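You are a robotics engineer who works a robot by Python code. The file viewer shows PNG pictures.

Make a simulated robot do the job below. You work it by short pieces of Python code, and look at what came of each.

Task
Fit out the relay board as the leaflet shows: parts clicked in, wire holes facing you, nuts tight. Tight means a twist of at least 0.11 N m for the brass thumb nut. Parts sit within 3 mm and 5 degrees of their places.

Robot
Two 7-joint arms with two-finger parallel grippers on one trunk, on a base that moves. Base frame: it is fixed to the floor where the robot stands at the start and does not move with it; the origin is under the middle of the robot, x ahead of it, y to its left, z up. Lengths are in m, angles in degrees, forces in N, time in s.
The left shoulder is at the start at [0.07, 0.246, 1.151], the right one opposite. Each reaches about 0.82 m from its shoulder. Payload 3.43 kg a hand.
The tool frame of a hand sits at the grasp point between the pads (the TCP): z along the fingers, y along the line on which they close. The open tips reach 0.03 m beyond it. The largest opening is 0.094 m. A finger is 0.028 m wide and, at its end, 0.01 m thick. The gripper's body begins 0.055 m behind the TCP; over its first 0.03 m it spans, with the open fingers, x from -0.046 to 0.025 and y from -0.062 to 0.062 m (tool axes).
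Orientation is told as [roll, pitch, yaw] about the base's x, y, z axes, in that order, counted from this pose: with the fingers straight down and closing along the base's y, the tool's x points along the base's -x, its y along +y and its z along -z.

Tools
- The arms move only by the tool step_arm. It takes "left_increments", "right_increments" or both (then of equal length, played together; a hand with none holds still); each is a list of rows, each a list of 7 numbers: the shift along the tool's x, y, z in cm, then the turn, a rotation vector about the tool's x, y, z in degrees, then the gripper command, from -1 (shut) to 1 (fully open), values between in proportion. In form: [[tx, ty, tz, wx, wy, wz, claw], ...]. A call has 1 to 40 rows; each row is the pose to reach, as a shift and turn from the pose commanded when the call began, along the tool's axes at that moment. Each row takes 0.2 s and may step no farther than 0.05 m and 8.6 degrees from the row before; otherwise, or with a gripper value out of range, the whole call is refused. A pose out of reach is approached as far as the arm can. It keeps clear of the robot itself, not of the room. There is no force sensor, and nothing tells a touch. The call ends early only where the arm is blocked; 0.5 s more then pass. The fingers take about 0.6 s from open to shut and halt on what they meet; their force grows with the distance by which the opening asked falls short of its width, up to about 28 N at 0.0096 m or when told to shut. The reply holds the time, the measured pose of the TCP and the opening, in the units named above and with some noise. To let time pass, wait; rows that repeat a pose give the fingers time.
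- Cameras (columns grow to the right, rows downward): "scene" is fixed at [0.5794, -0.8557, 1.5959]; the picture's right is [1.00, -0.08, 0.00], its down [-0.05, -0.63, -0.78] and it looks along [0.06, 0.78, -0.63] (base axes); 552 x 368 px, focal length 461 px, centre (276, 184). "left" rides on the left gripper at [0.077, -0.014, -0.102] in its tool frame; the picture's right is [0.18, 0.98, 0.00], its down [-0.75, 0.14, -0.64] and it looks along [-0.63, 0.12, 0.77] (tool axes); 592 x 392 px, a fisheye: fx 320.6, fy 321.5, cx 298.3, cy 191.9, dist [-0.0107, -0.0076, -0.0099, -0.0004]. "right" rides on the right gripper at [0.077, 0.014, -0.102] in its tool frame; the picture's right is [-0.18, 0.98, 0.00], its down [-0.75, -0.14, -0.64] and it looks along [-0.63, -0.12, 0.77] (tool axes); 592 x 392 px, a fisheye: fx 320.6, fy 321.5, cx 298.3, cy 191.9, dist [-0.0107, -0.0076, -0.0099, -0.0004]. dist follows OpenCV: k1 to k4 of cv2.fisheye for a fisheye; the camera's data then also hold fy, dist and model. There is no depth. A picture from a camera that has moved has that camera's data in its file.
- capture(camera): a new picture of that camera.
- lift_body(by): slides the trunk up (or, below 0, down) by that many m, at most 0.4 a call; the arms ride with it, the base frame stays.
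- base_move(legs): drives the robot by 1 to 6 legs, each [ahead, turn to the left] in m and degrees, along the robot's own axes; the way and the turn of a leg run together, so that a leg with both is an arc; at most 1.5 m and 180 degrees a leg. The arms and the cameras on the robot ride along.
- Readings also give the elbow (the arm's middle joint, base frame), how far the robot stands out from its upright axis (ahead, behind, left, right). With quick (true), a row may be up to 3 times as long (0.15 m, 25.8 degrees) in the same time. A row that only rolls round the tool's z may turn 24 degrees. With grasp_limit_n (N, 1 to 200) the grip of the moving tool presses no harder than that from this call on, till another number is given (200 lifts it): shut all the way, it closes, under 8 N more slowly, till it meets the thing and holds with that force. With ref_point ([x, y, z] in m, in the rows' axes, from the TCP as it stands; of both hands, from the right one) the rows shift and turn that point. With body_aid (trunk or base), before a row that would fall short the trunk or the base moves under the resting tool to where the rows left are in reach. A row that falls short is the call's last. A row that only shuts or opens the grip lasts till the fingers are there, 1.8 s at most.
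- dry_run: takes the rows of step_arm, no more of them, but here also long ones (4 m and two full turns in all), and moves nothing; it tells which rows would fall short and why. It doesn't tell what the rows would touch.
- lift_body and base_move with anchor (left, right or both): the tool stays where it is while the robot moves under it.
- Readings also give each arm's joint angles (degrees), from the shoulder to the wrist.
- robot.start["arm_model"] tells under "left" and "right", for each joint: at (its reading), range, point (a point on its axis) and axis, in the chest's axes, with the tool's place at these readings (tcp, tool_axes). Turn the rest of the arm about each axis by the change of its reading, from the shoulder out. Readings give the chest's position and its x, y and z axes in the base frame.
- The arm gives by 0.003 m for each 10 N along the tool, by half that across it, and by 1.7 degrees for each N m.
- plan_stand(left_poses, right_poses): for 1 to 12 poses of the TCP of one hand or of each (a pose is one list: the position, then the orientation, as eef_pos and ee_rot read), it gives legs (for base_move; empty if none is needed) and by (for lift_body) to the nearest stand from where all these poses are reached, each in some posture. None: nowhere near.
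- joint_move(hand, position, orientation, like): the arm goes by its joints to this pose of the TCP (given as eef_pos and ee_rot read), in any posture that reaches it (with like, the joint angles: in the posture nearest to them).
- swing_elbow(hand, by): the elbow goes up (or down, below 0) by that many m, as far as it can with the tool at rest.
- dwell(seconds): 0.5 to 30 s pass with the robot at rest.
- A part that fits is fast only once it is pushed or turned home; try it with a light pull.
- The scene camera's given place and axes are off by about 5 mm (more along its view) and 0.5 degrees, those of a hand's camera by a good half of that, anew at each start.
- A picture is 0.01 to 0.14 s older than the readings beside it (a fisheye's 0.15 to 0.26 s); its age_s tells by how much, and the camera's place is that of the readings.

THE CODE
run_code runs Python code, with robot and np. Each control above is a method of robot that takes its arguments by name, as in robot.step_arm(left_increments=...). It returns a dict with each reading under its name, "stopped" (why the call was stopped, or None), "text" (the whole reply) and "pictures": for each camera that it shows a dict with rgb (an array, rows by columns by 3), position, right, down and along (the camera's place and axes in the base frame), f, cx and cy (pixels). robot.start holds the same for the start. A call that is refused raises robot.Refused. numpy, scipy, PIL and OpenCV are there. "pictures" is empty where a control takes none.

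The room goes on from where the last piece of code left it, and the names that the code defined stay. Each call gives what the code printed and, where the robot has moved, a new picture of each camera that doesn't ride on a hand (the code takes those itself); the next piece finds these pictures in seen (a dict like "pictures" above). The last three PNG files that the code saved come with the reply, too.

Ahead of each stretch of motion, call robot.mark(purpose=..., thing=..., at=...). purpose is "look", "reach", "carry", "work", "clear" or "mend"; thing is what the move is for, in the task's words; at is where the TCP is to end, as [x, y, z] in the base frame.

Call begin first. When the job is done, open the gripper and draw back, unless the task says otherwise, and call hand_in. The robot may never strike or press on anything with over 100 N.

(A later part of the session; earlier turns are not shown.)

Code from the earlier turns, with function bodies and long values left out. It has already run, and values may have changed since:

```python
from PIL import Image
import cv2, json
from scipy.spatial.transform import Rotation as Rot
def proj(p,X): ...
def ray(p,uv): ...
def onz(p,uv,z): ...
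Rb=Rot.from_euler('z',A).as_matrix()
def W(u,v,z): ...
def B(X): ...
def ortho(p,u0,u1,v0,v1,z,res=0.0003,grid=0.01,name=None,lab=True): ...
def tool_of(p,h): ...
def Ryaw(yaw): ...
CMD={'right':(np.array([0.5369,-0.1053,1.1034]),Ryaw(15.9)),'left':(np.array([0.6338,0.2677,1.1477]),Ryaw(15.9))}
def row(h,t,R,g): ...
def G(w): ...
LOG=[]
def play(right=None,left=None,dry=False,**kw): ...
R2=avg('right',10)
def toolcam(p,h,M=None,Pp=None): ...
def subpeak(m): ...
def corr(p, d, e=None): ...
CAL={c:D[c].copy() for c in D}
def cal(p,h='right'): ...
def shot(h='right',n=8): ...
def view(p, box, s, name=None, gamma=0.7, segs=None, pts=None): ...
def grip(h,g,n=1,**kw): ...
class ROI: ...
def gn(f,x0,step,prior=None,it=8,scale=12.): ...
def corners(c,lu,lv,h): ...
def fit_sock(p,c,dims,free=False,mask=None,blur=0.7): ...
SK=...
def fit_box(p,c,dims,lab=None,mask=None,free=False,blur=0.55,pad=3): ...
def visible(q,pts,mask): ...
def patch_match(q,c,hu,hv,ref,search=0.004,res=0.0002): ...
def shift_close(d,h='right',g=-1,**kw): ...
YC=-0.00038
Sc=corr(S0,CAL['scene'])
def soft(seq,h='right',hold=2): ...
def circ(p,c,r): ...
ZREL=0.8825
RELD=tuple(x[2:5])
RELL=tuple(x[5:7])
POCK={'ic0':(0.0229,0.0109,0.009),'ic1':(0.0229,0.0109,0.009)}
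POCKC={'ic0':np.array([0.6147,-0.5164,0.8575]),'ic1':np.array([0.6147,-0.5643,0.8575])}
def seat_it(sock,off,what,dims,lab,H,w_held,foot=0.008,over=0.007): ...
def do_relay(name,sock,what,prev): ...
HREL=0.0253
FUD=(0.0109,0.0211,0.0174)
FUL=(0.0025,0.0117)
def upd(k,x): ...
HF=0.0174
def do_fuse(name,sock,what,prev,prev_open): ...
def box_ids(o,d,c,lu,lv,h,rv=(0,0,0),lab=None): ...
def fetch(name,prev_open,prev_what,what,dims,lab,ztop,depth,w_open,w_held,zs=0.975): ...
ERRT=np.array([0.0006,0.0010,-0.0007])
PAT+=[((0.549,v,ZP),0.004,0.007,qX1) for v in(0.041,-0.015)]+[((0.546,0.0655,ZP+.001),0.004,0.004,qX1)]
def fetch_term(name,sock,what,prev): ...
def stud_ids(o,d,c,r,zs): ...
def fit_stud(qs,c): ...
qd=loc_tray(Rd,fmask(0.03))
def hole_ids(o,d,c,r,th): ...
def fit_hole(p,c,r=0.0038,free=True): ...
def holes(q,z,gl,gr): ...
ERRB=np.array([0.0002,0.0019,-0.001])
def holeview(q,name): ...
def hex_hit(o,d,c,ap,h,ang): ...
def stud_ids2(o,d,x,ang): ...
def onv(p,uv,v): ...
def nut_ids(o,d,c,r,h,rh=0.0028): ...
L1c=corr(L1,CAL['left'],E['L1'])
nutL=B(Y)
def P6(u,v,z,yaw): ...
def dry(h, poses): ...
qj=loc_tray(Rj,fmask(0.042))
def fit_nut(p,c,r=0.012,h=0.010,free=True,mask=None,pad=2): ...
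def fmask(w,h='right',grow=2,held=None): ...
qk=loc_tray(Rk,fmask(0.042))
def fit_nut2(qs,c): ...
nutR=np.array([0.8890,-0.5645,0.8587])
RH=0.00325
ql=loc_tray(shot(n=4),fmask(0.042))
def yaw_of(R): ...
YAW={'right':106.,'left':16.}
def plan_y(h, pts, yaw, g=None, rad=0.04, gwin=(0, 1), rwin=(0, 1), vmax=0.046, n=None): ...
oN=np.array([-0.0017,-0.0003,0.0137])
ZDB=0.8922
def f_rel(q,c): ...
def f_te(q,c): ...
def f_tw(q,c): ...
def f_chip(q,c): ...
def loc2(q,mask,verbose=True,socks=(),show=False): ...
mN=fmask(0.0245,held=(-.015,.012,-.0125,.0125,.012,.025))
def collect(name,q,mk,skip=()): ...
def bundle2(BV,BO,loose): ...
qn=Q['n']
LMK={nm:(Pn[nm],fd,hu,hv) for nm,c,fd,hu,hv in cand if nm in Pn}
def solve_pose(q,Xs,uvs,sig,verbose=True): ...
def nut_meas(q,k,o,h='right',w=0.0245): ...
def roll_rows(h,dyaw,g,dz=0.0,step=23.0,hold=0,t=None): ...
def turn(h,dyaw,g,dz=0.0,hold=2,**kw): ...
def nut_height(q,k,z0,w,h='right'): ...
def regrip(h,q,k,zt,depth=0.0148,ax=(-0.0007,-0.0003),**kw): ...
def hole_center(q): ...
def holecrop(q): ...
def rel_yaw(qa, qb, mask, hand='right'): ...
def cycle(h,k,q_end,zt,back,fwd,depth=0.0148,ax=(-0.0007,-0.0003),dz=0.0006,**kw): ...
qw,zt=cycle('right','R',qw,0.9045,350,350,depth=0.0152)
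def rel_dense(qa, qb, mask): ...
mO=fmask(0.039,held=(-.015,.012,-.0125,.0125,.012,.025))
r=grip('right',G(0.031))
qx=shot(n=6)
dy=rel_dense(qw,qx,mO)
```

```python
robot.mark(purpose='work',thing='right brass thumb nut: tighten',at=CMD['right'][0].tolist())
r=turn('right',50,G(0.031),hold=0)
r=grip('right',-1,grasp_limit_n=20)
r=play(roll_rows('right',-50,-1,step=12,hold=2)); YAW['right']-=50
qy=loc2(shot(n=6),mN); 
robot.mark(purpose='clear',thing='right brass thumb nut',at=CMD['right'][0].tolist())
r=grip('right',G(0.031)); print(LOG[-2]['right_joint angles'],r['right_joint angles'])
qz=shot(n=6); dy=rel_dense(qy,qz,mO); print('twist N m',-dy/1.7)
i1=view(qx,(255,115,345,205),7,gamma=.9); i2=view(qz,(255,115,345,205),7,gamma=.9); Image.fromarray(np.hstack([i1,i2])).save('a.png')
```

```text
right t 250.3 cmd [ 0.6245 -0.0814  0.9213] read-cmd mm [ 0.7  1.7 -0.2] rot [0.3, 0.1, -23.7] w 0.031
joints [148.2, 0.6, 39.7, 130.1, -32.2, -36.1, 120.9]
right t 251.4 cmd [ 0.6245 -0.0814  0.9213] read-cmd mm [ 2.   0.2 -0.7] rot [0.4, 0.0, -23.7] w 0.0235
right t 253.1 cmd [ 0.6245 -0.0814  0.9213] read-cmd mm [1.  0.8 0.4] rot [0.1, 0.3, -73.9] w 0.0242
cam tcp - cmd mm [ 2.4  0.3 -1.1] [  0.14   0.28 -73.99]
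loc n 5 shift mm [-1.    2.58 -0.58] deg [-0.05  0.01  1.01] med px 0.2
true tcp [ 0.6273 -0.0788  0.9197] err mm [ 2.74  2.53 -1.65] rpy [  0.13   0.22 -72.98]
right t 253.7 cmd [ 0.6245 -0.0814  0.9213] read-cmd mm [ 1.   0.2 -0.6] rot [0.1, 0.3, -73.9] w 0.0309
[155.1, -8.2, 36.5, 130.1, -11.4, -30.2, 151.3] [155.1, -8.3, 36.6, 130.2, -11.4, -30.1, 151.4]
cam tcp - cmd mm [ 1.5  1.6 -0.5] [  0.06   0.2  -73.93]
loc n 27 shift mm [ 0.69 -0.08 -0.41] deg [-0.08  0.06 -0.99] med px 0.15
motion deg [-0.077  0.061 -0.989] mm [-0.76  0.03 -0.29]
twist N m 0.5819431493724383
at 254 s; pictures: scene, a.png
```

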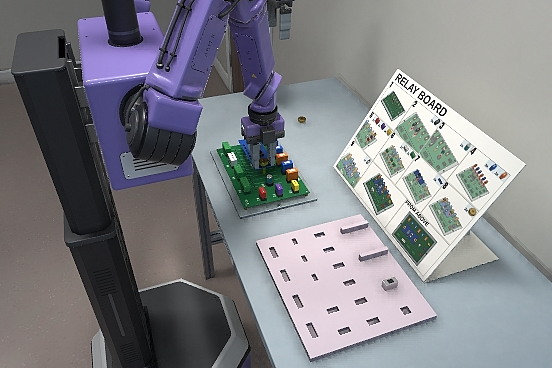

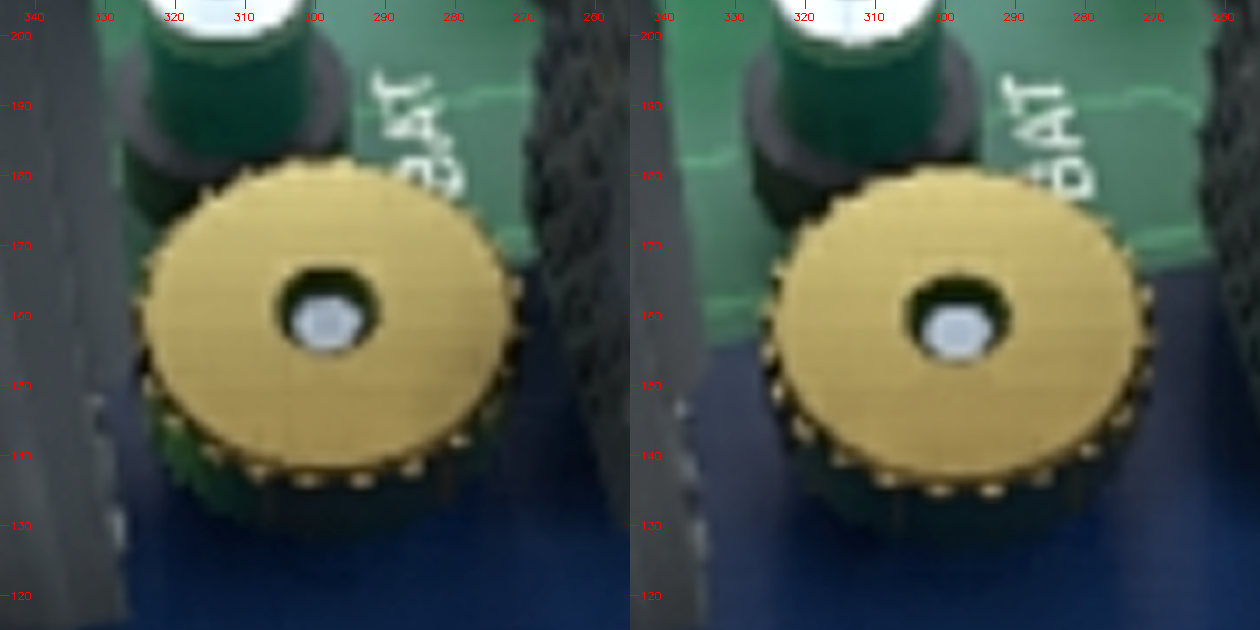

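```python
import inspect
S=shot('scene',n=6); Lq=shot('left',n=6); Rq=shot('right',n=4)
Image.fromarray(cv2.resize(S['rgb'],None,fx=2,fy=2,interpolation=cv2.INTER_CUBIC)).save('a.png')
Image.fromarray(cv2.resize(Lq['rgb'][::-1,::-1],None,fx=2,fy=2,interpolation=cv2.INTER_CUBIC)).save('b.png')
Image.fromarray(cv2.resize(Rq['rgb'][::-1,::-1],None,fx=2,fy=2,interpolation=cv2.INTER_CUBIC)).save('c.png')
print(LOG[-1]['text'])
print(nutL,nutR,oN,ERRT,ERRB,YC,CAL)
```

```text
cam tcp - cmd mm [ 0.   1.2 -1.5] [ 0.05  0.14 16.08]
cam tcp - cmd mm [ 1.5  1.6 -0.5] [  0.06   0.2  -73.93]
time: 253.7
left_eef_pos: [0.6871, 0.4714, 1.1194]
left_ee_rot: [0.0, 0.1, 16.0]
left_gripper_width: 0.094
left_joint angles: [160.1, 36.3, 21.9, 99.9, -14.5, -91.0, 51.2]
left_elbow: [0.3571, 0.499, 1.3637]
right_eef_pos: [0.6237, 0.0944, 0.9207]
right_ee_rot: [0.1, 0.3, -73.9]
right_gripper_width: 0.0309
right_joint angles: [155.1, -8.3, 36.6, 130.2, -11.4, -30.1, 151.4]
right_elbow: [0.5543, -0.0653, 1.3979]
right joints allow a turn about the tool's z of: [40.0, -360.0]
trunk travel left (down, up): [-0.731, 0.109]
robot x, y, heading: [0.3025, 0.0587, 15.8]
stands out: [0.547, 0.272, 0.487, 0.309]
chest position: [0.3007, 0.0566, 1.1509]
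chest axes: [[0.9613, 0.2755, 0.0], [-0.2755, 0.9613, -0.0001], [0.0, 0.0001, 1.0]]
[0.8318 0.155  0.8596] [ 0.889  -0.5645  0.8587] [-0.0017 -0.0003  0.0137] [ 0.0006  0.001  -0.0007] [ 0.0002  0.0019 -0.001 ] -0.00038 {'scene': array([-0.0002,  0.0016,  0.004 ,  0.0041, -0.0001, -0.0121]), 'left': array([-0.001 , -0.0002,  0.0003, -0.001 ,  0.0017, -0.0017]), 'right': array([ 0.0011,  0.0005, -0.0023,  0.0017, -0.0001,  0.0015])}
at 254 s; pictures: a.png, b.png, c.png
```

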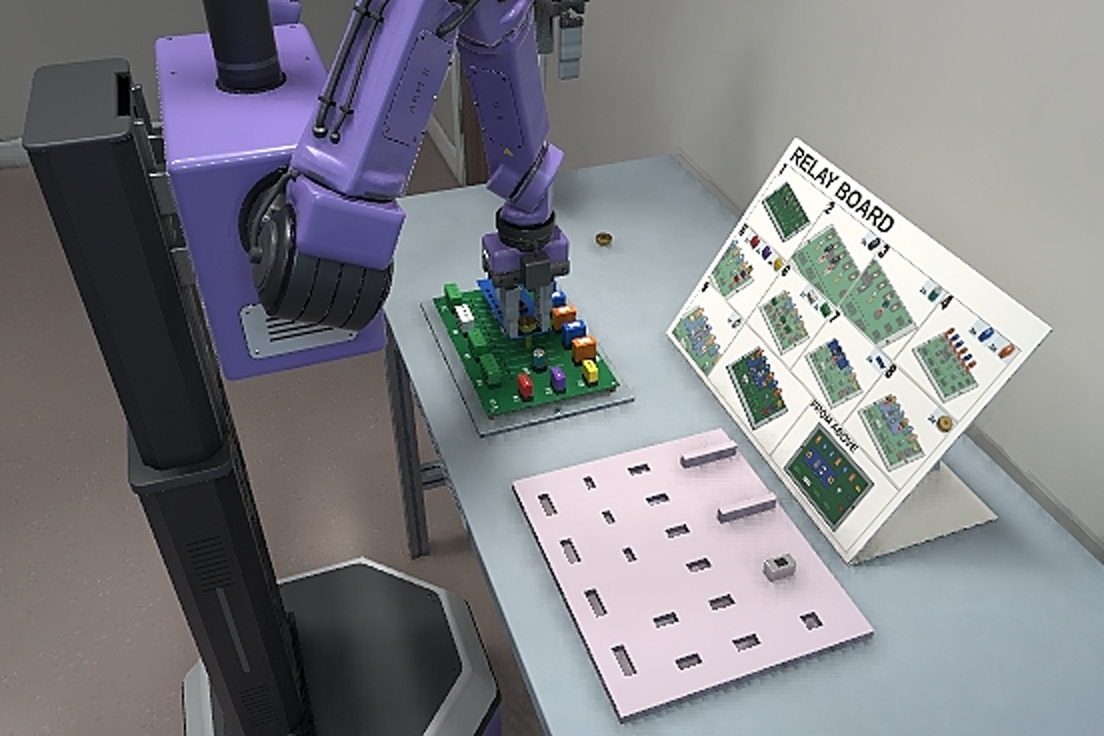

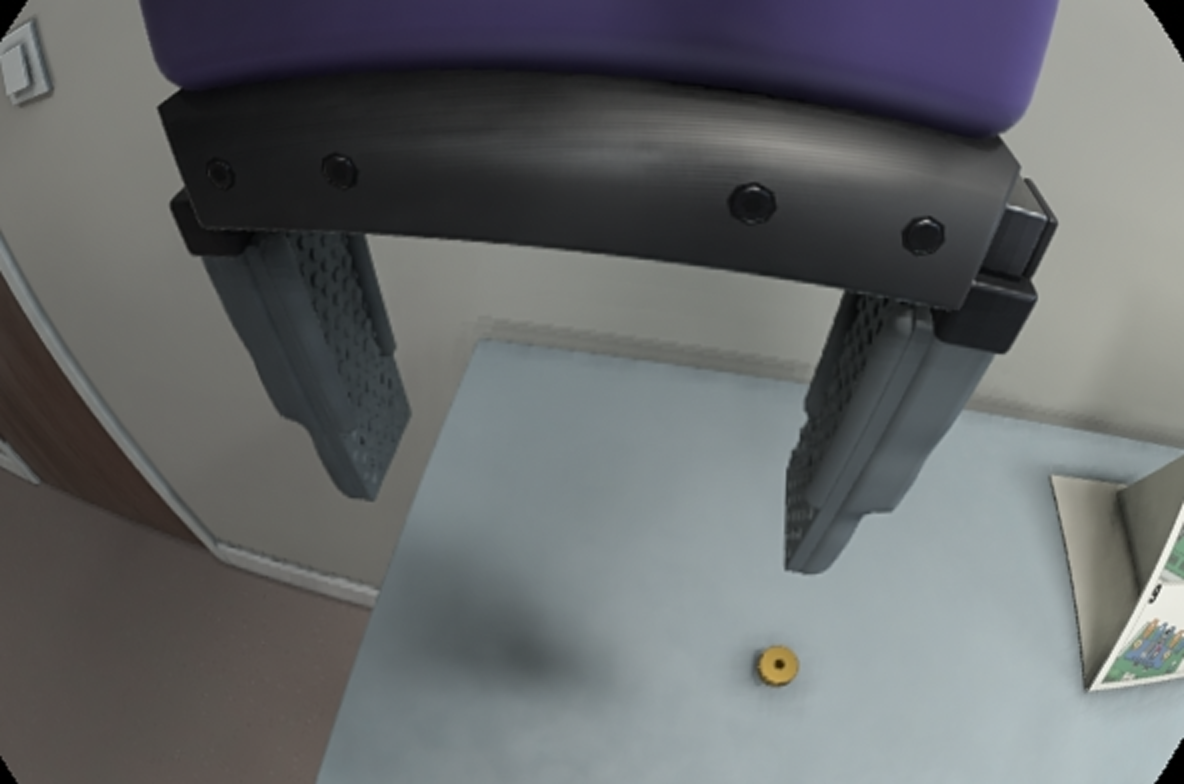

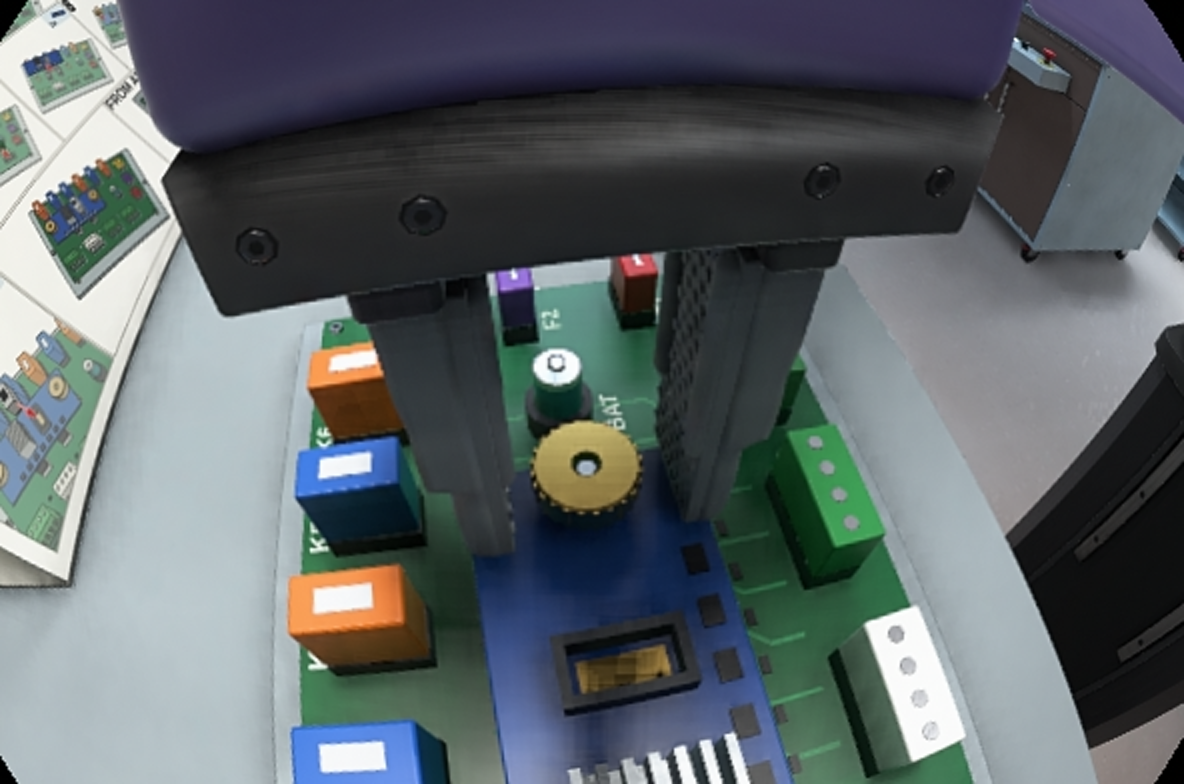

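```python
mO=fmask(0.039,'right',held=(-.015,.012,-.0125,.0125,.012,.025))
qR=loc2(Rq,mO,show=True)
x,e,im=fit_sock(qR,[0.6268,-0.0365,0.9002],[0.0276,0.0156,0.0026,0.008],free=True,mask=mO,blur=0.55); print(x,e)
x2,e2,im2=fit_sock(qR,[0.6268,-0.0365,0.9002],[0.0276,0.0156,0.0026,0.008],free=False,mask=mO,blur=0.55); print(x2,e2)
print({k:SK[k] for k in list(SK)[:3]},RELD,RELL,HREL,FUD,FUL,HF,POCK,POCKC)
ims=[]
for nm_,p in (('S',S),('qd',qd),('qj',qj),('qk',qk)):
    uv=proj(p,W(0.745,-0.507,0.87)); print(nm_,uv, B(p['position']))
    ims.append(ortho(p,0.71,0.78,-0.54,-0.47,0.875,res=0.00025))
Image.fromarray(np.hstack(ims)).save('a.png')
Image.fromarray(cv2.resize(np.asarray(im,np.uint8),None,fx=4,fy=4,interpolation=cv2.INTER_NEAREST)).save('b.png')
```

```text
loc n 5 shift mm [ 0.33  1.11 -1.02] deg [0.01 0.01 0.04] med px 0.42
   p8 [ 0.25 -0.03];   p18 [ 0.03 -0.03];   K4 [-0.08 -0.18];   K5 [0.08 0.22];   X3 [-0.33  0.06];
true tcp [ 0.6264 -0.0786  0.9198] err mm [ 1.88  2.75 -1.55] rpy [  0.05   0.21 -73.89]
[ 0.6272 -0.0357  0.0276  0.0156  0.0025  0.0082] 11.446150047399533
[ 0.6271 -0.0357] 11.506725708518676
{'s1': ((0.61975, -0.03893, 0.8702), (0.0266, 0.0146, 0.0025, 0.006)), 's0': ((0.6197, 0.00305, 0.8702), (0.0266, 0.0146, 0.0025, 0.006)), 'K1': ((0.68475, 0.04915, 0.8722), (0.0276, 0.0156, 0.0025, 0.008))} (np.float64(0.025626876691068994), np.float64(0.014738680992552388), np.float64(0.025811877171832257)) (np.float64(0.014386425251864478), np.float64(0.005934501323988944)) 0.0253 (0.0109, 0.0211, 0.0174) (0.0025, 0.0117) 0.0174 {'ic0': (0.0229, 0.0109, 0.009), 'ic1': (0.0229, 0.0109, 0.009), 'rel0': (0.0239, 0.0119, 0.009), 'rel1': (0.0239, 0.0119, 0.009), 'rel2': (0.0239, 0.0119, 0.009), 'rel3': (0.0239, 0.0119, 0.009), 'rel4': (0.0239, 0.0119, 0.009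), 'rel5': (0.0239, 0.0119, 0.009), 'fu0': (0.0088, 0.0178, 0.009), 'fu1': (0.0088, 0.0178, 0.009), 'fu2': (0.0088, 0.0178, 0.009), 'te0': (0.0118, 0.0318, 0.009), 'te1': (0.0118, 0.0318, 0.009), 'te2': (0.0118, 0.0318, 0.009), 'te3': (0.0118, 0.0318, 0.009), 'cell': (np.float64(0.016496452330350877), np.float64(0.01615008026709079), np.float64(0.008646278376543396))} {'ic0': array([ 0.6147, -0.5164,  0.8575]), 'ic1': array([ 0.6147, -0.5643,  0.8575]), 'rel0': array([ 0.6745, -0.3243,  0.8575]), 'rel1': array([ 0.6745, -0.3723,  0.8575]), 'rel2': array([ 0.6745, -0.4204,  0.8575]), 'rel3': array([ 0.6745, -0.4684,  0.8575]), 'rel4': array([ 0.6745, -0.5165,  0.8575]), 'rel5': array([ 0.6745, -0.5645,  0.8575]), 'fu0': array([ 0.6145, -0.3242,  0.8575]), 'fu1': array([ 0.6145, -0.3782,  0.8575]), 'fu2': array([ 0.6145, -0.4322,  0.8575]), 'te0': array([ 0.5595, -0.3394,  0.8575]), 'te1': array([ 0.5597, -0.4073,  0.8575]), 'te2': array([ 0.5597, -0.4754,  0.8575]), 'te3': array([ 0.5597, -0.5434,  0.8575]), 'cell': array([ 0.7446, -0.5644,  0.8575])}
S [390.3016 283.0294] [ 0.3216 -0.9802  1.5922]
qd [ 77.9295 161.0374] [ 0.6786 -0.3484  1.0159]
qj [397.3307 166.0929] [ 0.7972 -0.6661  1.0773]
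qk [526.5923 210.1072] [ 0.8743 -0.656   0.9973]
at 254 s; pictures: a.png, b.png
```

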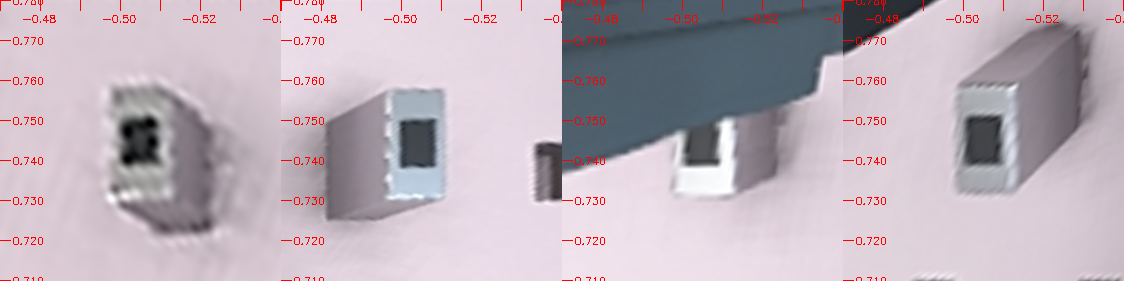

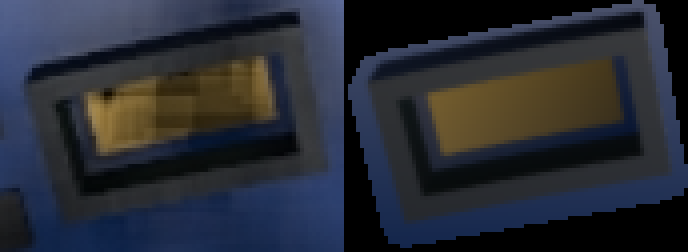

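```python
print(ZREL, [('cmd' in p, p.get('err')) for p in (qd,qj,qk)])
c0=np.array([0.7445,-0.505,0.875]); d0=(0.027,0.014,0.0175); l0=(0.0125,0.009)
ros=[ROI(p,corners(c0,*d0)@Rb.T,pad=3) for p in (qd,qk)]
f=lambda x:np.concatenate([ro.res(box_ids(ro.o,ro.d,np.array(x[:3]),*x[3:6],lab=tuple(x[6:8])),5,.55) for ro in ros])
xm,em=gn(f,list(c0)+list(d0)+list(l0),0.00015); print(np.round(xm,5),em)
for p in (qd,qk,Sc):
    print(fit_box(p,xm[:3],xm[3:6],tuple(xm[6:8]),free=True)[:2])
# left nut from the left camera and the scene
print(B(onz(Lq,np.array(proj(Lq,W(*nutL))),0.8587)))
x,e,im=fit_nut(Lq,[nutL[0],nutL[1],0.8587],0.0122,0.0102,free=False,pad=4); print('left cam',x,e)
x,e,im=fit_nut(Sc,[nutL[0],nutL[1],0.8587],0.0122,0.0102,free=False,pad=4); print('scene',x,e)
x,e,im=fit_nut(L1c,[nutL[0],nutL[1],0.8587],0.0122,0.0102,free=False,pad=4); print('L1c',x,e)
print(dry('left',[(0.832,0.155,0.95,16),(0.832,0.155,0.873,16),(0.832,0.155,0.96,16),(0.6267,0.0411,0.96,100),(0.6267,0.0411,0.935,180),(0.6267,0.0411,0.922,180)]))
print(dry('right',[(0.6245,-0.0814,0.98,-74),(0.745,-0.505,0.98,16),(0.745,-0.505,0.885,16)]))
print(robot.start['arm_model']['left'])
```

```text
0.8825 [(True, array([-0.001 ,  0.001 ,  0.0005])), (True, array([ 0.0029,  0.0005, -0.0016])), (True, array([0.0027, 0.001 , 0.0003]))]
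[ 0.7445 -0.5046  0.8745  0.0274  0.0143  0.0174  0.0122  0.009 ] 10.696303700725451
(array([ 0.7444, -0.5046,  0.0274,  0.0143,  0.0171,  0.012 ,  0.009 ]), 9.794431921844023)
(array([ 0.7445, -0.5045,  0.0271,  0.0148,  0.0181,  0.0124,  0.0092]), 10.831927783711341)
(array([ 0.7451, -0.5046,  0.027 ,  0.0149,  0.0183,  0.0109,  0.0084]), 20.761139932364447)
[0.8321 0.1548 0.8587]
left cam [0.8334 0.1553] 11.776108461371756
scene [0.8333 0.1568] 16.232981229722466
L1c [0.8327 0.1551] 7.136761892715994
left hand would fall short: row 4, 5, 6 (row 4: the arm would meet the other arm; short by 0.029 m and 10.0 degrees; another posture of the arm reaches the last pose; with body_aid the robot looks for a place from which the rows are in reach)
every row is in reach
{'at': [154.82, 15.44, 36.98, 93.9, -1.17, -89.7, 64.55], 'range': [[-66.0, 170.0], [-23.0, 147.0], [-147.0, 147.0], [2.0, 144.0], [-164.0, 164.0], [-164.0, 164.0], [-172.0, 172.0]], 'point': [[0.0699, 0.1772, 0.0001], [0.0699, 0.2464, 0.0001], [0.1055, 0.2695, 0.0758], [0.212, 0.3063, 0.2469], [0.3072, 0.2491, 0.2451], [0.4804, 0.1134, 0.1874], [0.4804, 0.1134, 0.1324]], 'axis': [[0.0, -1.0, 0.0001], [-0.9051, 0.0, 0.4253], [-0.4099, -0.2663, -0.8724], [0.454, 0.77, -0.4484], [-0.7614, 0.5966, 0.2537], [-0.7821, -0.3722, 0.4998], [-0.0005, 0.0001, 1.0]], 'slides': [False, False, False, False, False, False, False], 'tcp': [0.4805, 0.1134, -0.0026], 'tool_axes': [[-1.0, -0.0002, -0.0005], [-0.0002, 1.0, -0.0001], [0.0005, -0.0001, -1.0]]}
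at 254 s; pictures: scene
```

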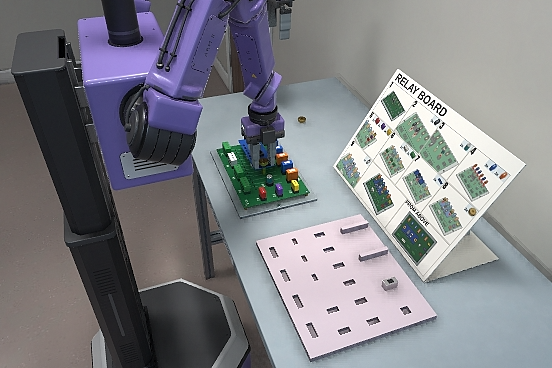

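```python
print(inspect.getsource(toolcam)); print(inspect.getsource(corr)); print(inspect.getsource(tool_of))
def plane_img(p,h,x0,y0,y1,z0,z1,res=0.0002,mirror=False):
    q=cal(toolcam(p,h),h); ys=np.arange(y0,y1,res); zs=np.arange(z0,z1,res); YY,ZZ=np.meshgrid(ys,zs)
    X=np.stack([np.full_like(YY,x0),-YY if mirror else YY,ZZ],-1); uv=proj(q,X).astype(np.float32)
    im=cv2.remap(p['rgb'],uv[...,0],uv[...,1],cv2.INTER_CUBIC); return np.clip(255*(im/255.)**0.55,0,255).astype(np.uint8)
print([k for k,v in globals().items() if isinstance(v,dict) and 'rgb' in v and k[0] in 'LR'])
a=plane_img(R2,'right',0.0135,-0.075,0.075,-0.06,0.035,res=0.00015); b=plane_img(Lq['raw'],'left',0.0135,-0.075,0.075,-0.06,0.035,res=0.00015,mirror=True)
Image.fromarray(np.vstack([a,b])).save('a.png')
```

```text
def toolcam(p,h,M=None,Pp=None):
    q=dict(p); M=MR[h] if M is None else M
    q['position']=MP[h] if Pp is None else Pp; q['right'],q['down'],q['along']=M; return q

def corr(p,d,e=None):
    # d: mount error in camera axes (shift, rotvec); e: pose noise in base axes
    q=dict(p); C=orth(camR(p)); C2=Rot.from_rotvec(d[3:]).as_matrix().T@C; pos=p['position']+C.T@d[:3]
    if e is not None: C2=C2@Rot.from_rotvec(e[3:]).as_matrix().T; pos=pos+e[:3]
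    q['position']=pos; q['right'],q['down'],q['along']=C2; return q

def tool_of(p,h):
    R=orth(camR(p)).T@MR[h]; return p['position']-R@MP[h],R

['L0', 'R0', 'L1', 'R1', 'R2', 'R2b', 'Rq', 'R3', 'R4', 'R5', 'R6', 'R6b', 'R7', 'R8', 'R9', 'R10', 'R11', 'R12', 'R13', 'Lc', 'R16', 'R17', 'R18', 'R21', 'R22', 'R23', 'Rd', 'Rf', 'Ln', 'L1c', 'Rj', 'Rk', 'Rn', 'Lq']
at 254 s; pictures: a.png
```

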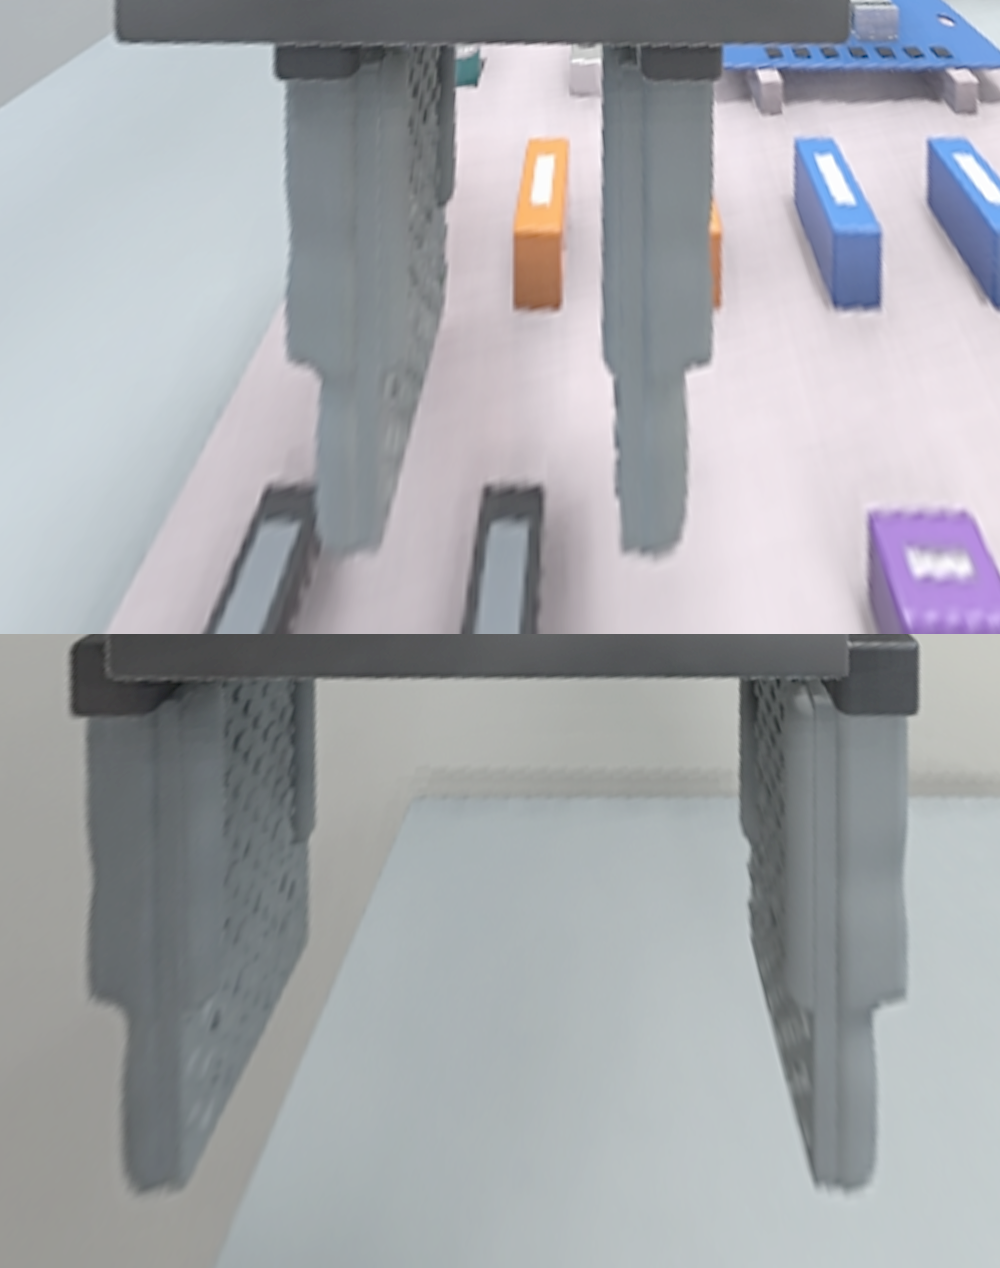

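```python
MOD=np.array([0.7445,-0.5046,0.8745]); MODD=(0.0273,0.0144,0.0173); MODL=(0.0122,0.009)
SKM=((0.6271,-0.0357,0.9002),(0.0276,0.0156,0.0025,0.008))
nutL=np.array([0.8328,0.1552,0.8587])
b=B(CMD['right'][0])
for yw in (-74,16):
    seqR=soft(plan_y('right',[W(b[0],b[1],0.995),W(MOD[0],MOD[1],0.995),W(MOD[0],MOD[1],0.95)],yw,G(0.042),rad=0.045,gwin=(0.25,0.6),rwin=(0.15,0.85)),'right',1)
    print(yw,len(seqR),play(right=seqR,dry=True))
print(dry('right',[(0.6245,-0.0814,0.98,-74),(0.745,-0.505,0.98,-74),(0.745,-0.505,0.885,-74)]))
for yw in (16,60,106):
    seqL=soft(plan_y('left',[W(nutL[0],nutL[1],0.99),W(nutL[0],nutL[1],0.90)],yw,G(0.042),rad=0.06,gwin=(0.1,0.7),rwin=(0.0,0.85)),'left',2)
    print(yw,len(seqL),play(left=seqL,dry=True))
```

```text
-74 16 every row is in reach
16 20 every row is in reach
every row is in reach
16 11 every row is in reach
60 12 every row is in reach
106 18 every row is in reach
at 254 s; pictures: scene
```

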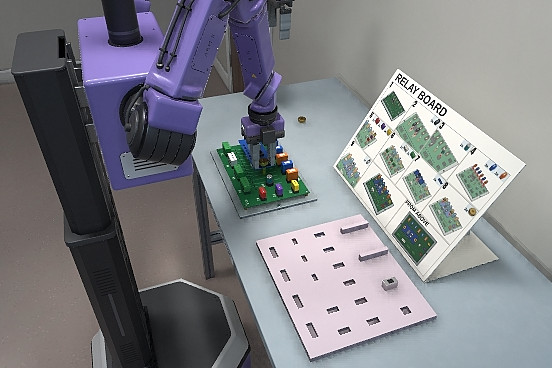

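```python
b=B(CMD['right'][0])
seqR=soft(plan_y('right',[W(b[0],b[1],0.995),W(MOD[0],MOD[1],0.995),W(MOD[0],MOD[1],0.945)],-74,G(0.042),rad=0.045,gwin=(0.25,0.6)),'right',1)
tL=nutL+[0,-0.0005,0.0158]
seqL=soft(plan_y('left',[W(tL[0],tL[1],0.99),W(*tL)],106,G(0.042),rad=0.06,gwin=(0.1,0.7),rwin=(0.0,0.9)),'left',2)
txt=play(right=seqR,left=seqL,dry=True); print(txt); assert txt.startswith('every row')
robot.mark(purpose='reach',thing='second brass thumb nut',at=W(*tL).tolist())
r=play(right=seqR,left=seqL); YAW['left']=106.0
print(r['left_joint angles'],r['right_joint angles'],r.get('left joints allow a turn about the tool\'s z of'))
qa=shot('left',n=5); mL42=fmask(0.042,'left')
x,e,im=fit_nut(qa,nutL,0.0122,0.0102,free=False,mask=mL42,pad=3); print(x,e)
ro=ROI(qa,corners(np.r_[x,nutL[2]],0.0245,0.0245,0.0102)@Rb.T,pad=3,mask=mL42)
x3,e3=gn(lambda x:ro.res(nut_ids(ro.o,ro.d,np.array(x[:3]),0.0122,0.0102,RH),4,.55),np.r_[x,nutL[2]],0.00015); print(x3,e3)
for c in (np.r_[x,nutL[2]],x3): print('nut in tool mm',np.round(qa['R'].T@(W(*c)-qa['t'])*1000,2))
view(qa,(200,70,400,240),5,'a.png',segs=[circ(qa,np.r_[x,nutL[2]],0.0122)])
```

```text
every row is in reach
right t 257.5 cmd [ 0.7445 -0.5046  0.945 ] read-cmd mm [ 1.   1.7 -0.7] rot [0.1, 0.1, -73.7] w 0.0419
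left t 257.5 cmd [0.8328 0.1547 0.8745] read-cmd mm [ 3.1  2.6 -1.6] rot [-0.1, 0.0, 106.1] w 0.0427
[129.4, 0.6, 10.1, 93.1, -2.2, -43.6, 118.1] [151.4, 84.3, 22.6, 102.7, -55.6, -99.6, 135.2] [340.0, -80.0]
cam tcp - cmd mm [ 3.1  2.  -0.4] [  0.03   0.11 106.06]
[0.8334 0.1551] 12.568997829135165
[0.8339 0.1531 0.8617] 12.084721660901742
nut in tool mm [ 1.55  2.48 15.36]
nut in tool mm [ 3.56  2.04 12.32]
at 258 s; pictures: scene, a.png
```

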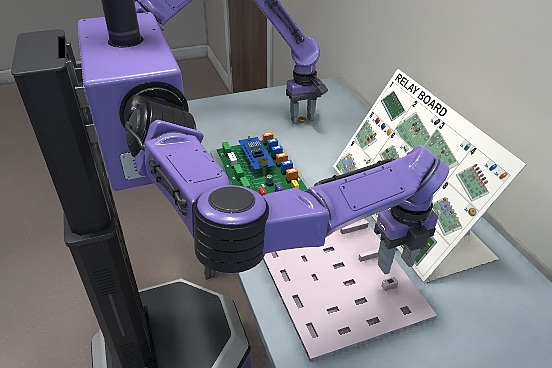

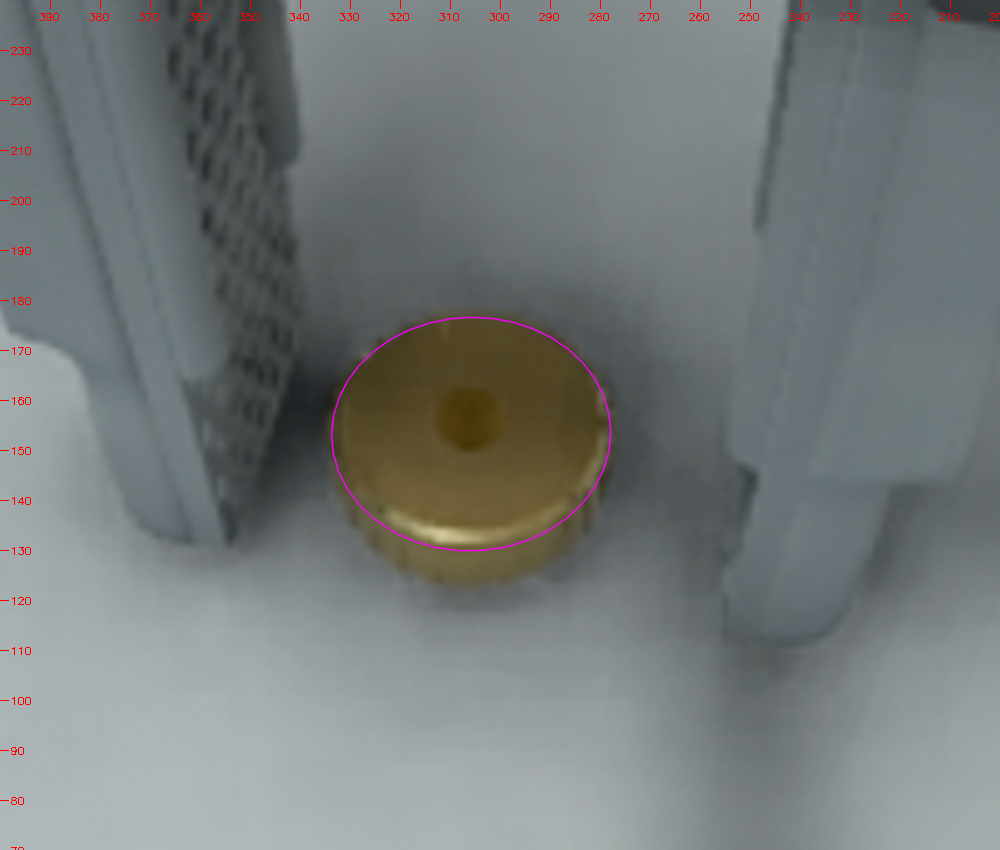

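```python
hc=hole_center(qa); print(hc)
for uv in (hc,np.array([306,156.3])):
  for z in (0.858,0.8587,0.8595):
    X=onz(qa,uv,z); print(B(X),'tool mm',np.round(qa['R'].T@(X-qa['t'])*1000,2))
print('readings',B(LOG[-1]['left_eef_pos']),B(qa['t']))
# how did the right nut look when held?
for q in (ql,qn,qy):
    print(hole_center(q), [np.round(q['R'].T@(q['position']+ray(q,hole_center(q))*s-q['t'])*1000,2) for s in [ (0.0145-(q['R'].T@(q['position']-q['t']))[2])/(q['R'].T@ray(q,hole_center(q)))[2]]])
c=B(onz(qa,hc,0.8587))
view(qa,(255,105,355,195),9,'a.png',segs=[circ(qa,c,0.0122),circ(qa,c-[0,0,0.0102],0.0122),circ(qa,c,0.0031)])
```

```text
[306.0196 156.6904]
[0.833  0.1567 0.858 ] tool mm [-0.08  2.88 16.06]
[0.8332 0.1563 0.8587] tool mm [ 0.37  2.77 15.36]
[0.8333 0.1558 0.8595] tool mm [ 0.9   2.65 14.56]
[0.8331 0.1565 0.858 ] tool mm [ 0.12  2.83 16.06]
[0.8332 0.1561 0.8587] tool mm [ 0.57  2.72 15.36]
[0.8333 0.1556 0.8595] tool mm [ 1.09  2.6  14.56]
readings [0.8359 0.1573 0.8729] [0.8359 0.1567 0.8741]
[298.949  162.1575] [array([-2.58,  0.4 , 14.5 ])]
[296.7384 161.701 ] [array([-2.15, -0.53, 14.5 ])]
[296.4425 160.0486] [array([-1.25, -0.49, 14.5 ])]
at 258 s; pictures: a.png
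```

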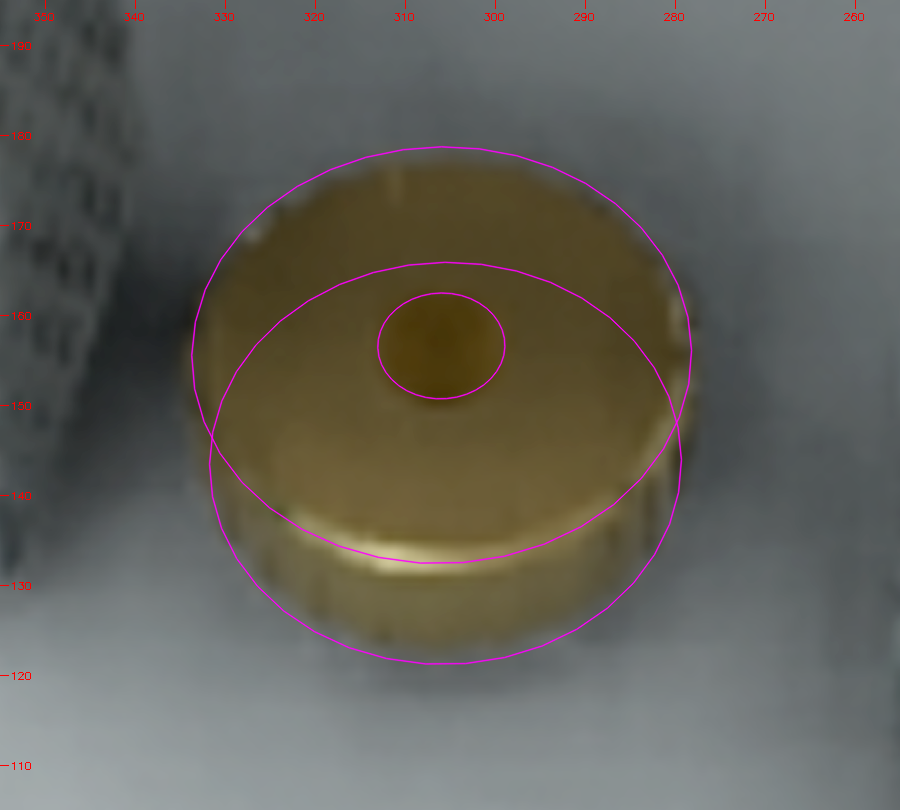

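```python
d=B(qa['R']@np.array([0.0008,0.0022,0.0006])); print(d)
robot.mark(purpose='reach',thing='second brass thumb nut',at=(CMD['left'][0]+Rb@d).tolist())
r=shift_close(d,'left',-1,grasp_limit_n=12)
qb=shot('left',n=6); hc=hole_center(qb); print(hc)
for z in (0.858,0.8587,0.8595):
    X=onz(qb,hc,z); print(B(X),'tool mm',np.round(qb['R'].T@(X-qb['t'])*1000,2))
c=B(onz(qb,hc,0.8587))
view(qb,(235,95,365,215),8,'a.png',segs=[circ(qb,c,0.0122),circ(qb,c,0.0031)])
print(dry('left',[(0.8328,0.1547,0.96,106),(0.6267,0.0411,0.96,106),(0.6267,0.0411,0.921,106),(0.6267,0.0411,0.921,-10),(0.6267,0.0411,0.921,-130),(0.6267,0.0411,0.921,-244)]))
```

```text
[-0.0022 -0.0008 -0.0006]
left t 259.0 cmd [0.8306 0.1539 0.8739] read-cmd mm [ 3.   2.3 -1.3] rot [-0.1, 0.0, 106.0] w 0.0243
cam tcp - cmd mm [ 2.5  0.6 -0.8] [  0.03   0.14 106.14]
[302.075 169.828]
[0.8307 0.1612 0.858 ] tool mm [-6.76  2.4  15.1 ]
[0.8308 0.1607 0.8587] tool mm [-6.26  2.3  14.4 ]
[0.8309 0.1601 0.8595] tool mm [-5.69  2.18 13.61]
left hand would fall short: row 5, 6 (row 5: the arm would meet the robot's body; short by 0.0 m and 74.0 degrees; another posture of the arm reaches the last pose; with body_aid the robot looks for a place from which the rows are in reach)
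at 259 s; pictures: scene, a.png
```

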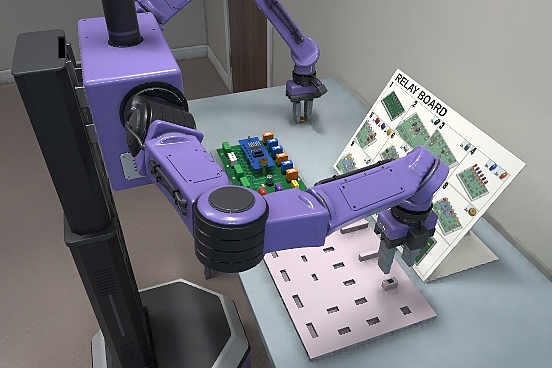

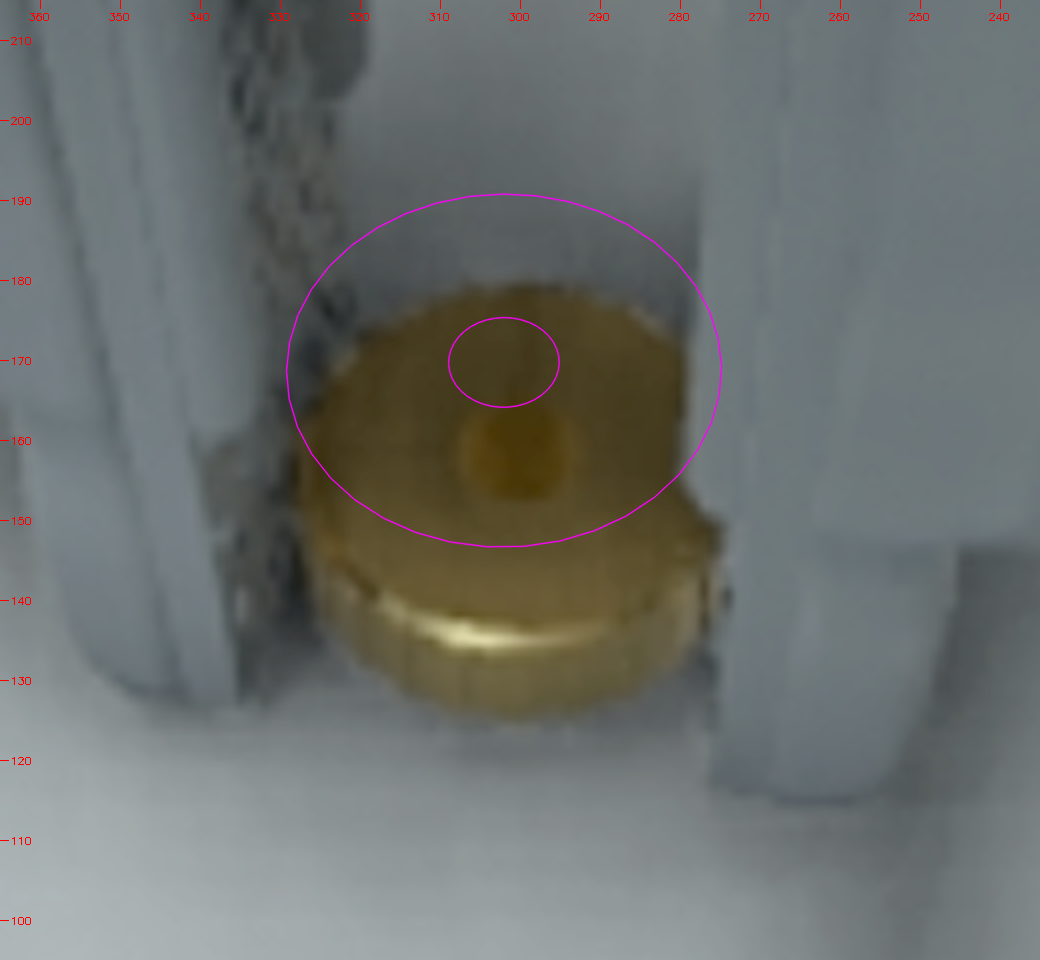

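```python
def hole_centerL(q,c0=(300,158),rng=9):
    im=q['rgb'].astype(np.float32); g=cv2.GaussianBlur(im[...,2]/(im[...,0]+5),(0,0),0.8)
    yy,xx=np.mgrid[-10:11,-11:12]; T=-((xx/7.0)**2+(yy/5.9)**2<1).astype(np.float32)
    x0=int(c0[0])-11-rng; y0=int(c0[1])-10-rng
    mm=cv2.matchTemplate(g[y0:y0+21+2*rng,x0:x0+23+2*rng],T,cv2.TM_CCOEFF_NORMED); y,x,sc=subpeak(mm); return np.array([x0+11+x,y0+10+y]),sc
print(hole_centerL(qa),hole_centerL(qb))
hc=hole_centerL(qb)[0]
for z in (0.858,0.8587,0.8595):
    X=onz(qb,hc,z); print(B(X),'tool mm',np.round(qb['R'].T@(X-qb['t'])*1000,2))
def test_stroke(y0,fwd,z=0.921):
    b=B(CMD['left'][0]); t=(0.6267,0.0411,z)
    s=plan_y('left',[W(b[0],b[1],0.965),W(t[0],t[1],0.965),W(*t)],y0,None,rad=0.045)
    sv=(CMD['left'],YAW['left']); CMD['left']=(W(*t),Ryaw(y0)); YAW['left']=y0
    s2=roll_rows('left',-fwd,-1); CMD['left'],YAW['left']=sv
    print(y0,fwd,len(s),len(s2),play(left=s+s2,dry=True))
for y0,fwd in ((106,350),(126,350),(146,350),(106,270),(106,180)): test_stroke(y0,fwd)
```

```text
(array([306.0096, 156.4507]), np.float32(0.9006913)) (array([300.3   , 158.8264]), np.float32(0.870628))
[0.8326 0.1555 0.858 ] tool mm [-1.04  0.49 15.12]
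[0.8327 0.155  0.8587] tool mm [-0.58  0.4  14.42]
[0.8328 0.1545 0.8595] tool mm [-0.05  0.29 13.62]
106 350 10 17 left hand would fall short: row 19, 20, 21, 22, 23, 24, 25 (row 19: the arm would meet the robot's body; short by 0.0 m and 123.0 degrees; another posture of the arm reaches the last pose; with body_aid the robot looks for a place from which the rows are in reach)
126 350 10 17 left hand would fall short: row 20, 21, 22, 23, 24, 25 (row 20: the arm would meet the robot's body; short by 0.0 m and 121.0 degrees; another posture of the arm reaches the last pose; with body_aid the robot looks for a place from which the rows are in reach)
146 350 10 17 left hand would fall short: row 21, 22, 23, 24, 25, 26, 27 (row 21: the arm would meet the robot's body; short by 0.0 m and 118.0 degrees; another posture of the arm reaches the last pose; with body_aid the robot looks for a place from which the rows are in reach)
106 270 10 13 left hand would fall short: row 19, 20, 21, 22, 23 (row 19: the arm would meet the robot's body; short by 0.0 m and 118.0 degrees; another posture of the arm reaches the last pose; with body_aid the robot looks for a place from which the rows are in reach)
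106 180 10 9 every row is in reach
at 259 s; pictures: scene
```

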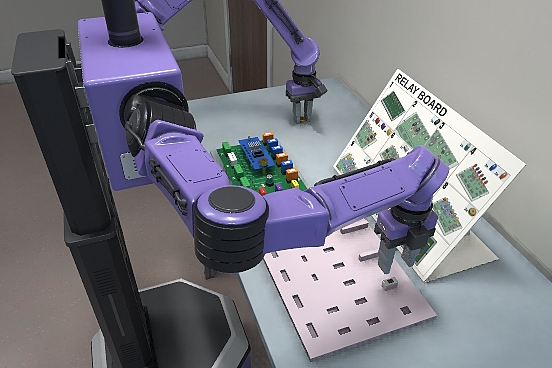

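```python
def test2(t,y0=106,fwd=350,via=None,zs=0.965):
    b=B(CMD['left'][0]); zs=max(zs,t[2]+0.04)
    s=plan_y('left',[W(b[0],b[1],zs)]+[W(*v) for v in (via or [])]+[W(t[0],t[1],zs),W(*t)],y0,None,rad=0.045)
    sv=(CMD['left'],YAW['left']); CMD['left']=(W(*t),Ryaw(y0)); YAW['left']=y0
    s2=roll_rows('left',-fwd,-1); CMD['left'],YAW['left']=sv
    txt=play(left=s+s2,dry=True); print(np.round(t,3),y0,fwd,len(s),len(s2),txt[:170])
for d in ((0.02,0,0),(0.04,0,0),(0.07,0,0),(0,0.03,0),(0,0.06,0),(0,-0.016,0),(0,0,0.04),(0,0,-0.04),(0,0,0.09),(-0.02,0,0)):
    test2(np.array([0.6267,0.0411,0.921])+d)
print(LOG[-1]['text'])
```

```text
[0.647 0.041 0.921] 106 350 10 17 left hand would fall short: row 19, 20, 21, 22, 23, 24, 25 (row 19: the arm would meet the robot's body; short by 0.0 m and 123.0 degrees; another posture of the arm reac
[0.667 0.041 0.921] 106 350 9 17 left hand would fall short: row 18, 19, 20, 21, 22, 23, 24 (row 18: the arm would meet the robot's body; short by 0.0 m and 123.0 degrees; another posture of the arm reac
[0.697 0.041 0.921] 106 350 9 17 left hand would fall short: row 18, 19, 20, 21, 22, 23, 24 (row 18: the arm would meet the robot's body; short by 0.0 m and 126.0 degrees; another posture of the arm reac
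[0.627 0.071 0.921] 106 350 10 17 left hand would fall short: row 19, 20, 21, 22, 23, 24 (row 19: the arm would meet the robot's body; short by 0.0 m and 110.0 degrees; another posture of the arm reaches 
[0.627 0.101 0.921] 106 350 9 17 left hand would fall short: row 18, 19, 20, 21, 22 (row 18: the arm would meet the robot's body; short by 0.0 m and 99.0 degrees; another posture of the arm reaches the l
[0.627 0.025 0.921] 106 350 10 17 left hand would fall short: row 19, 20, 21, 22, 23, 24, 25 (row 19: the arm would meet the robot's body; short by 0.0 m and 129.0 degrees; another posture of the arm reac
[0.627 0.041 0.961] 106 350 11 17 left hand would fall short: row 20, 21, 22, 23, 24, 25, 26 (row 20: joint 1, 7 at its end (1 is at the shoulder); short by 0.002 m and 124.0 degrees; another posture of t
[0.627 0.041 0.881] 106 350 11 17 left hand would fall short: row 20, 21, 22, 23, 24, 25, 26 (row 20: the arm would meet the robot's body; short by 0.0 m and 137.0 degrees; another posture of the arm reac
[0.627 0.041 1.011] 106 350 12 17 left hand would fall short: row 21, 22, 23, 24, 25, 26, 27, 28 (row 21: joint 1, 7 at its end (1 is at the shoulder); short by 0.001 m and 148.0 degrees; another posture 
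[0.607 0.041 0.921] 106 350 10 17 left hand would fall short: row 19, 20, 21, 22, 23, 24, 25 (row 19: the arm would meet the robot's body; short by 0.0 m and 122.0 degrees; another posture of the arm reac
time: 259.0
left_eef_pos: [0.7583, 0.3799, 0.8726]
left_ee_rot: [-0.1, 0.0, 106.0]
left_gripper_width: 0.0243
left_joint angles: [129.7, 0.4, 10.2, 93.7, -2.2, -43.3, 118.3]
left_elbow: [0.5339, 0.3755, 1.3133]
right_eef_pos: [0.8552, -0.2778, 0.9444]
right_ee_rot: [0.1, 0.1, -73.7]
right_gripper_width: 0.0419
right_joint angles: [151.4, 84.3, 22.6, 102.7, -55.6, -99.6, 135.2]
right_elbow: [0.5567, -0.4247, 1.171]
left joints allow a turn about the tool's z of: [340.0, -80.0]
trunk travel left (down, up): [-0.731, 0.109]
robot x, y, heading: [0.3025, 0.0587, 15.8]
stands out: [0.586, 0.272, 0.309, 0.595]
chest position: [0.2995, 0.0562, 1.1495]
chest axes: [[0.9613, 0.2756, -0.0001], [-0.2756, 0.9613, 0.0001], [0.0001, -0.0001, 1.0]]
at 259 s; pictures: scene
```

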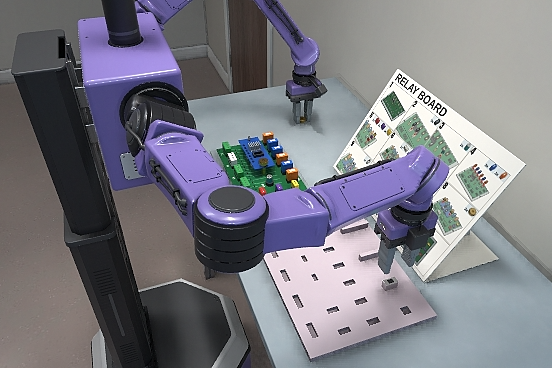

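```python
def dry_unwrapped(h,seq):
    rows=[list(map(float,row(h,*q))) for q in seq]; a=np.degrees(np.unwrap(np.radians([r_[5] for r_ in rows])))
    for r_,x in zip(rows,a): r_[5]=float(x)
    return robot.dry_run(**{h+'_increments':rows})['text']
def test3(t,y0=106,fwd=350,zs=0.965):
    b=B(CMD['left'][0]); zs=max(zs,t[2]+0.04)
    s=plan_y('left',[W(b[0],b[1],zs),W(t[0],t[1],zs),W(*t)],y0,None,rad=0.045)
    sv=(CMD['left'],YAW['left']); CMD['left']=(W(*t),Ryaw(y0)); YAW['left']=y0
    s2=roll_rows('left',-fwd,-1); CMD['left'],YAW['left']=sv
    print(np.round(t,3),y0,fwd,len(s),len(s2),dry_unwrapped('left',s+s2)[:260])
for y0,fwd in ((106,350),(116,350),(126,350),(106,330),(106,300),(106,270),(106,200)): test3(np.array([0.6267,0.0411,0.921]),y0,fwd)
```

```text
[0.627 0.041 0.921] 106 350 10 17 every row is in reach
[0.627 0.041 0.921] 116 350 10 17 every row is in reach
[0.627 0.041 0.921] 126 350 10 17 every row is in reach
[0.627 0.041 0.921] 106 330 10 16 every row is in reach
[0.627 0.041 0.921] 106 300 10 15 every row is in reach
[0.627 0.041 0.921] 106 270 10 13 every row is in reach
[0.627 0.041 0.921] 106 200 10 10 every row is in reach
at 259 s; pictures: scene
```

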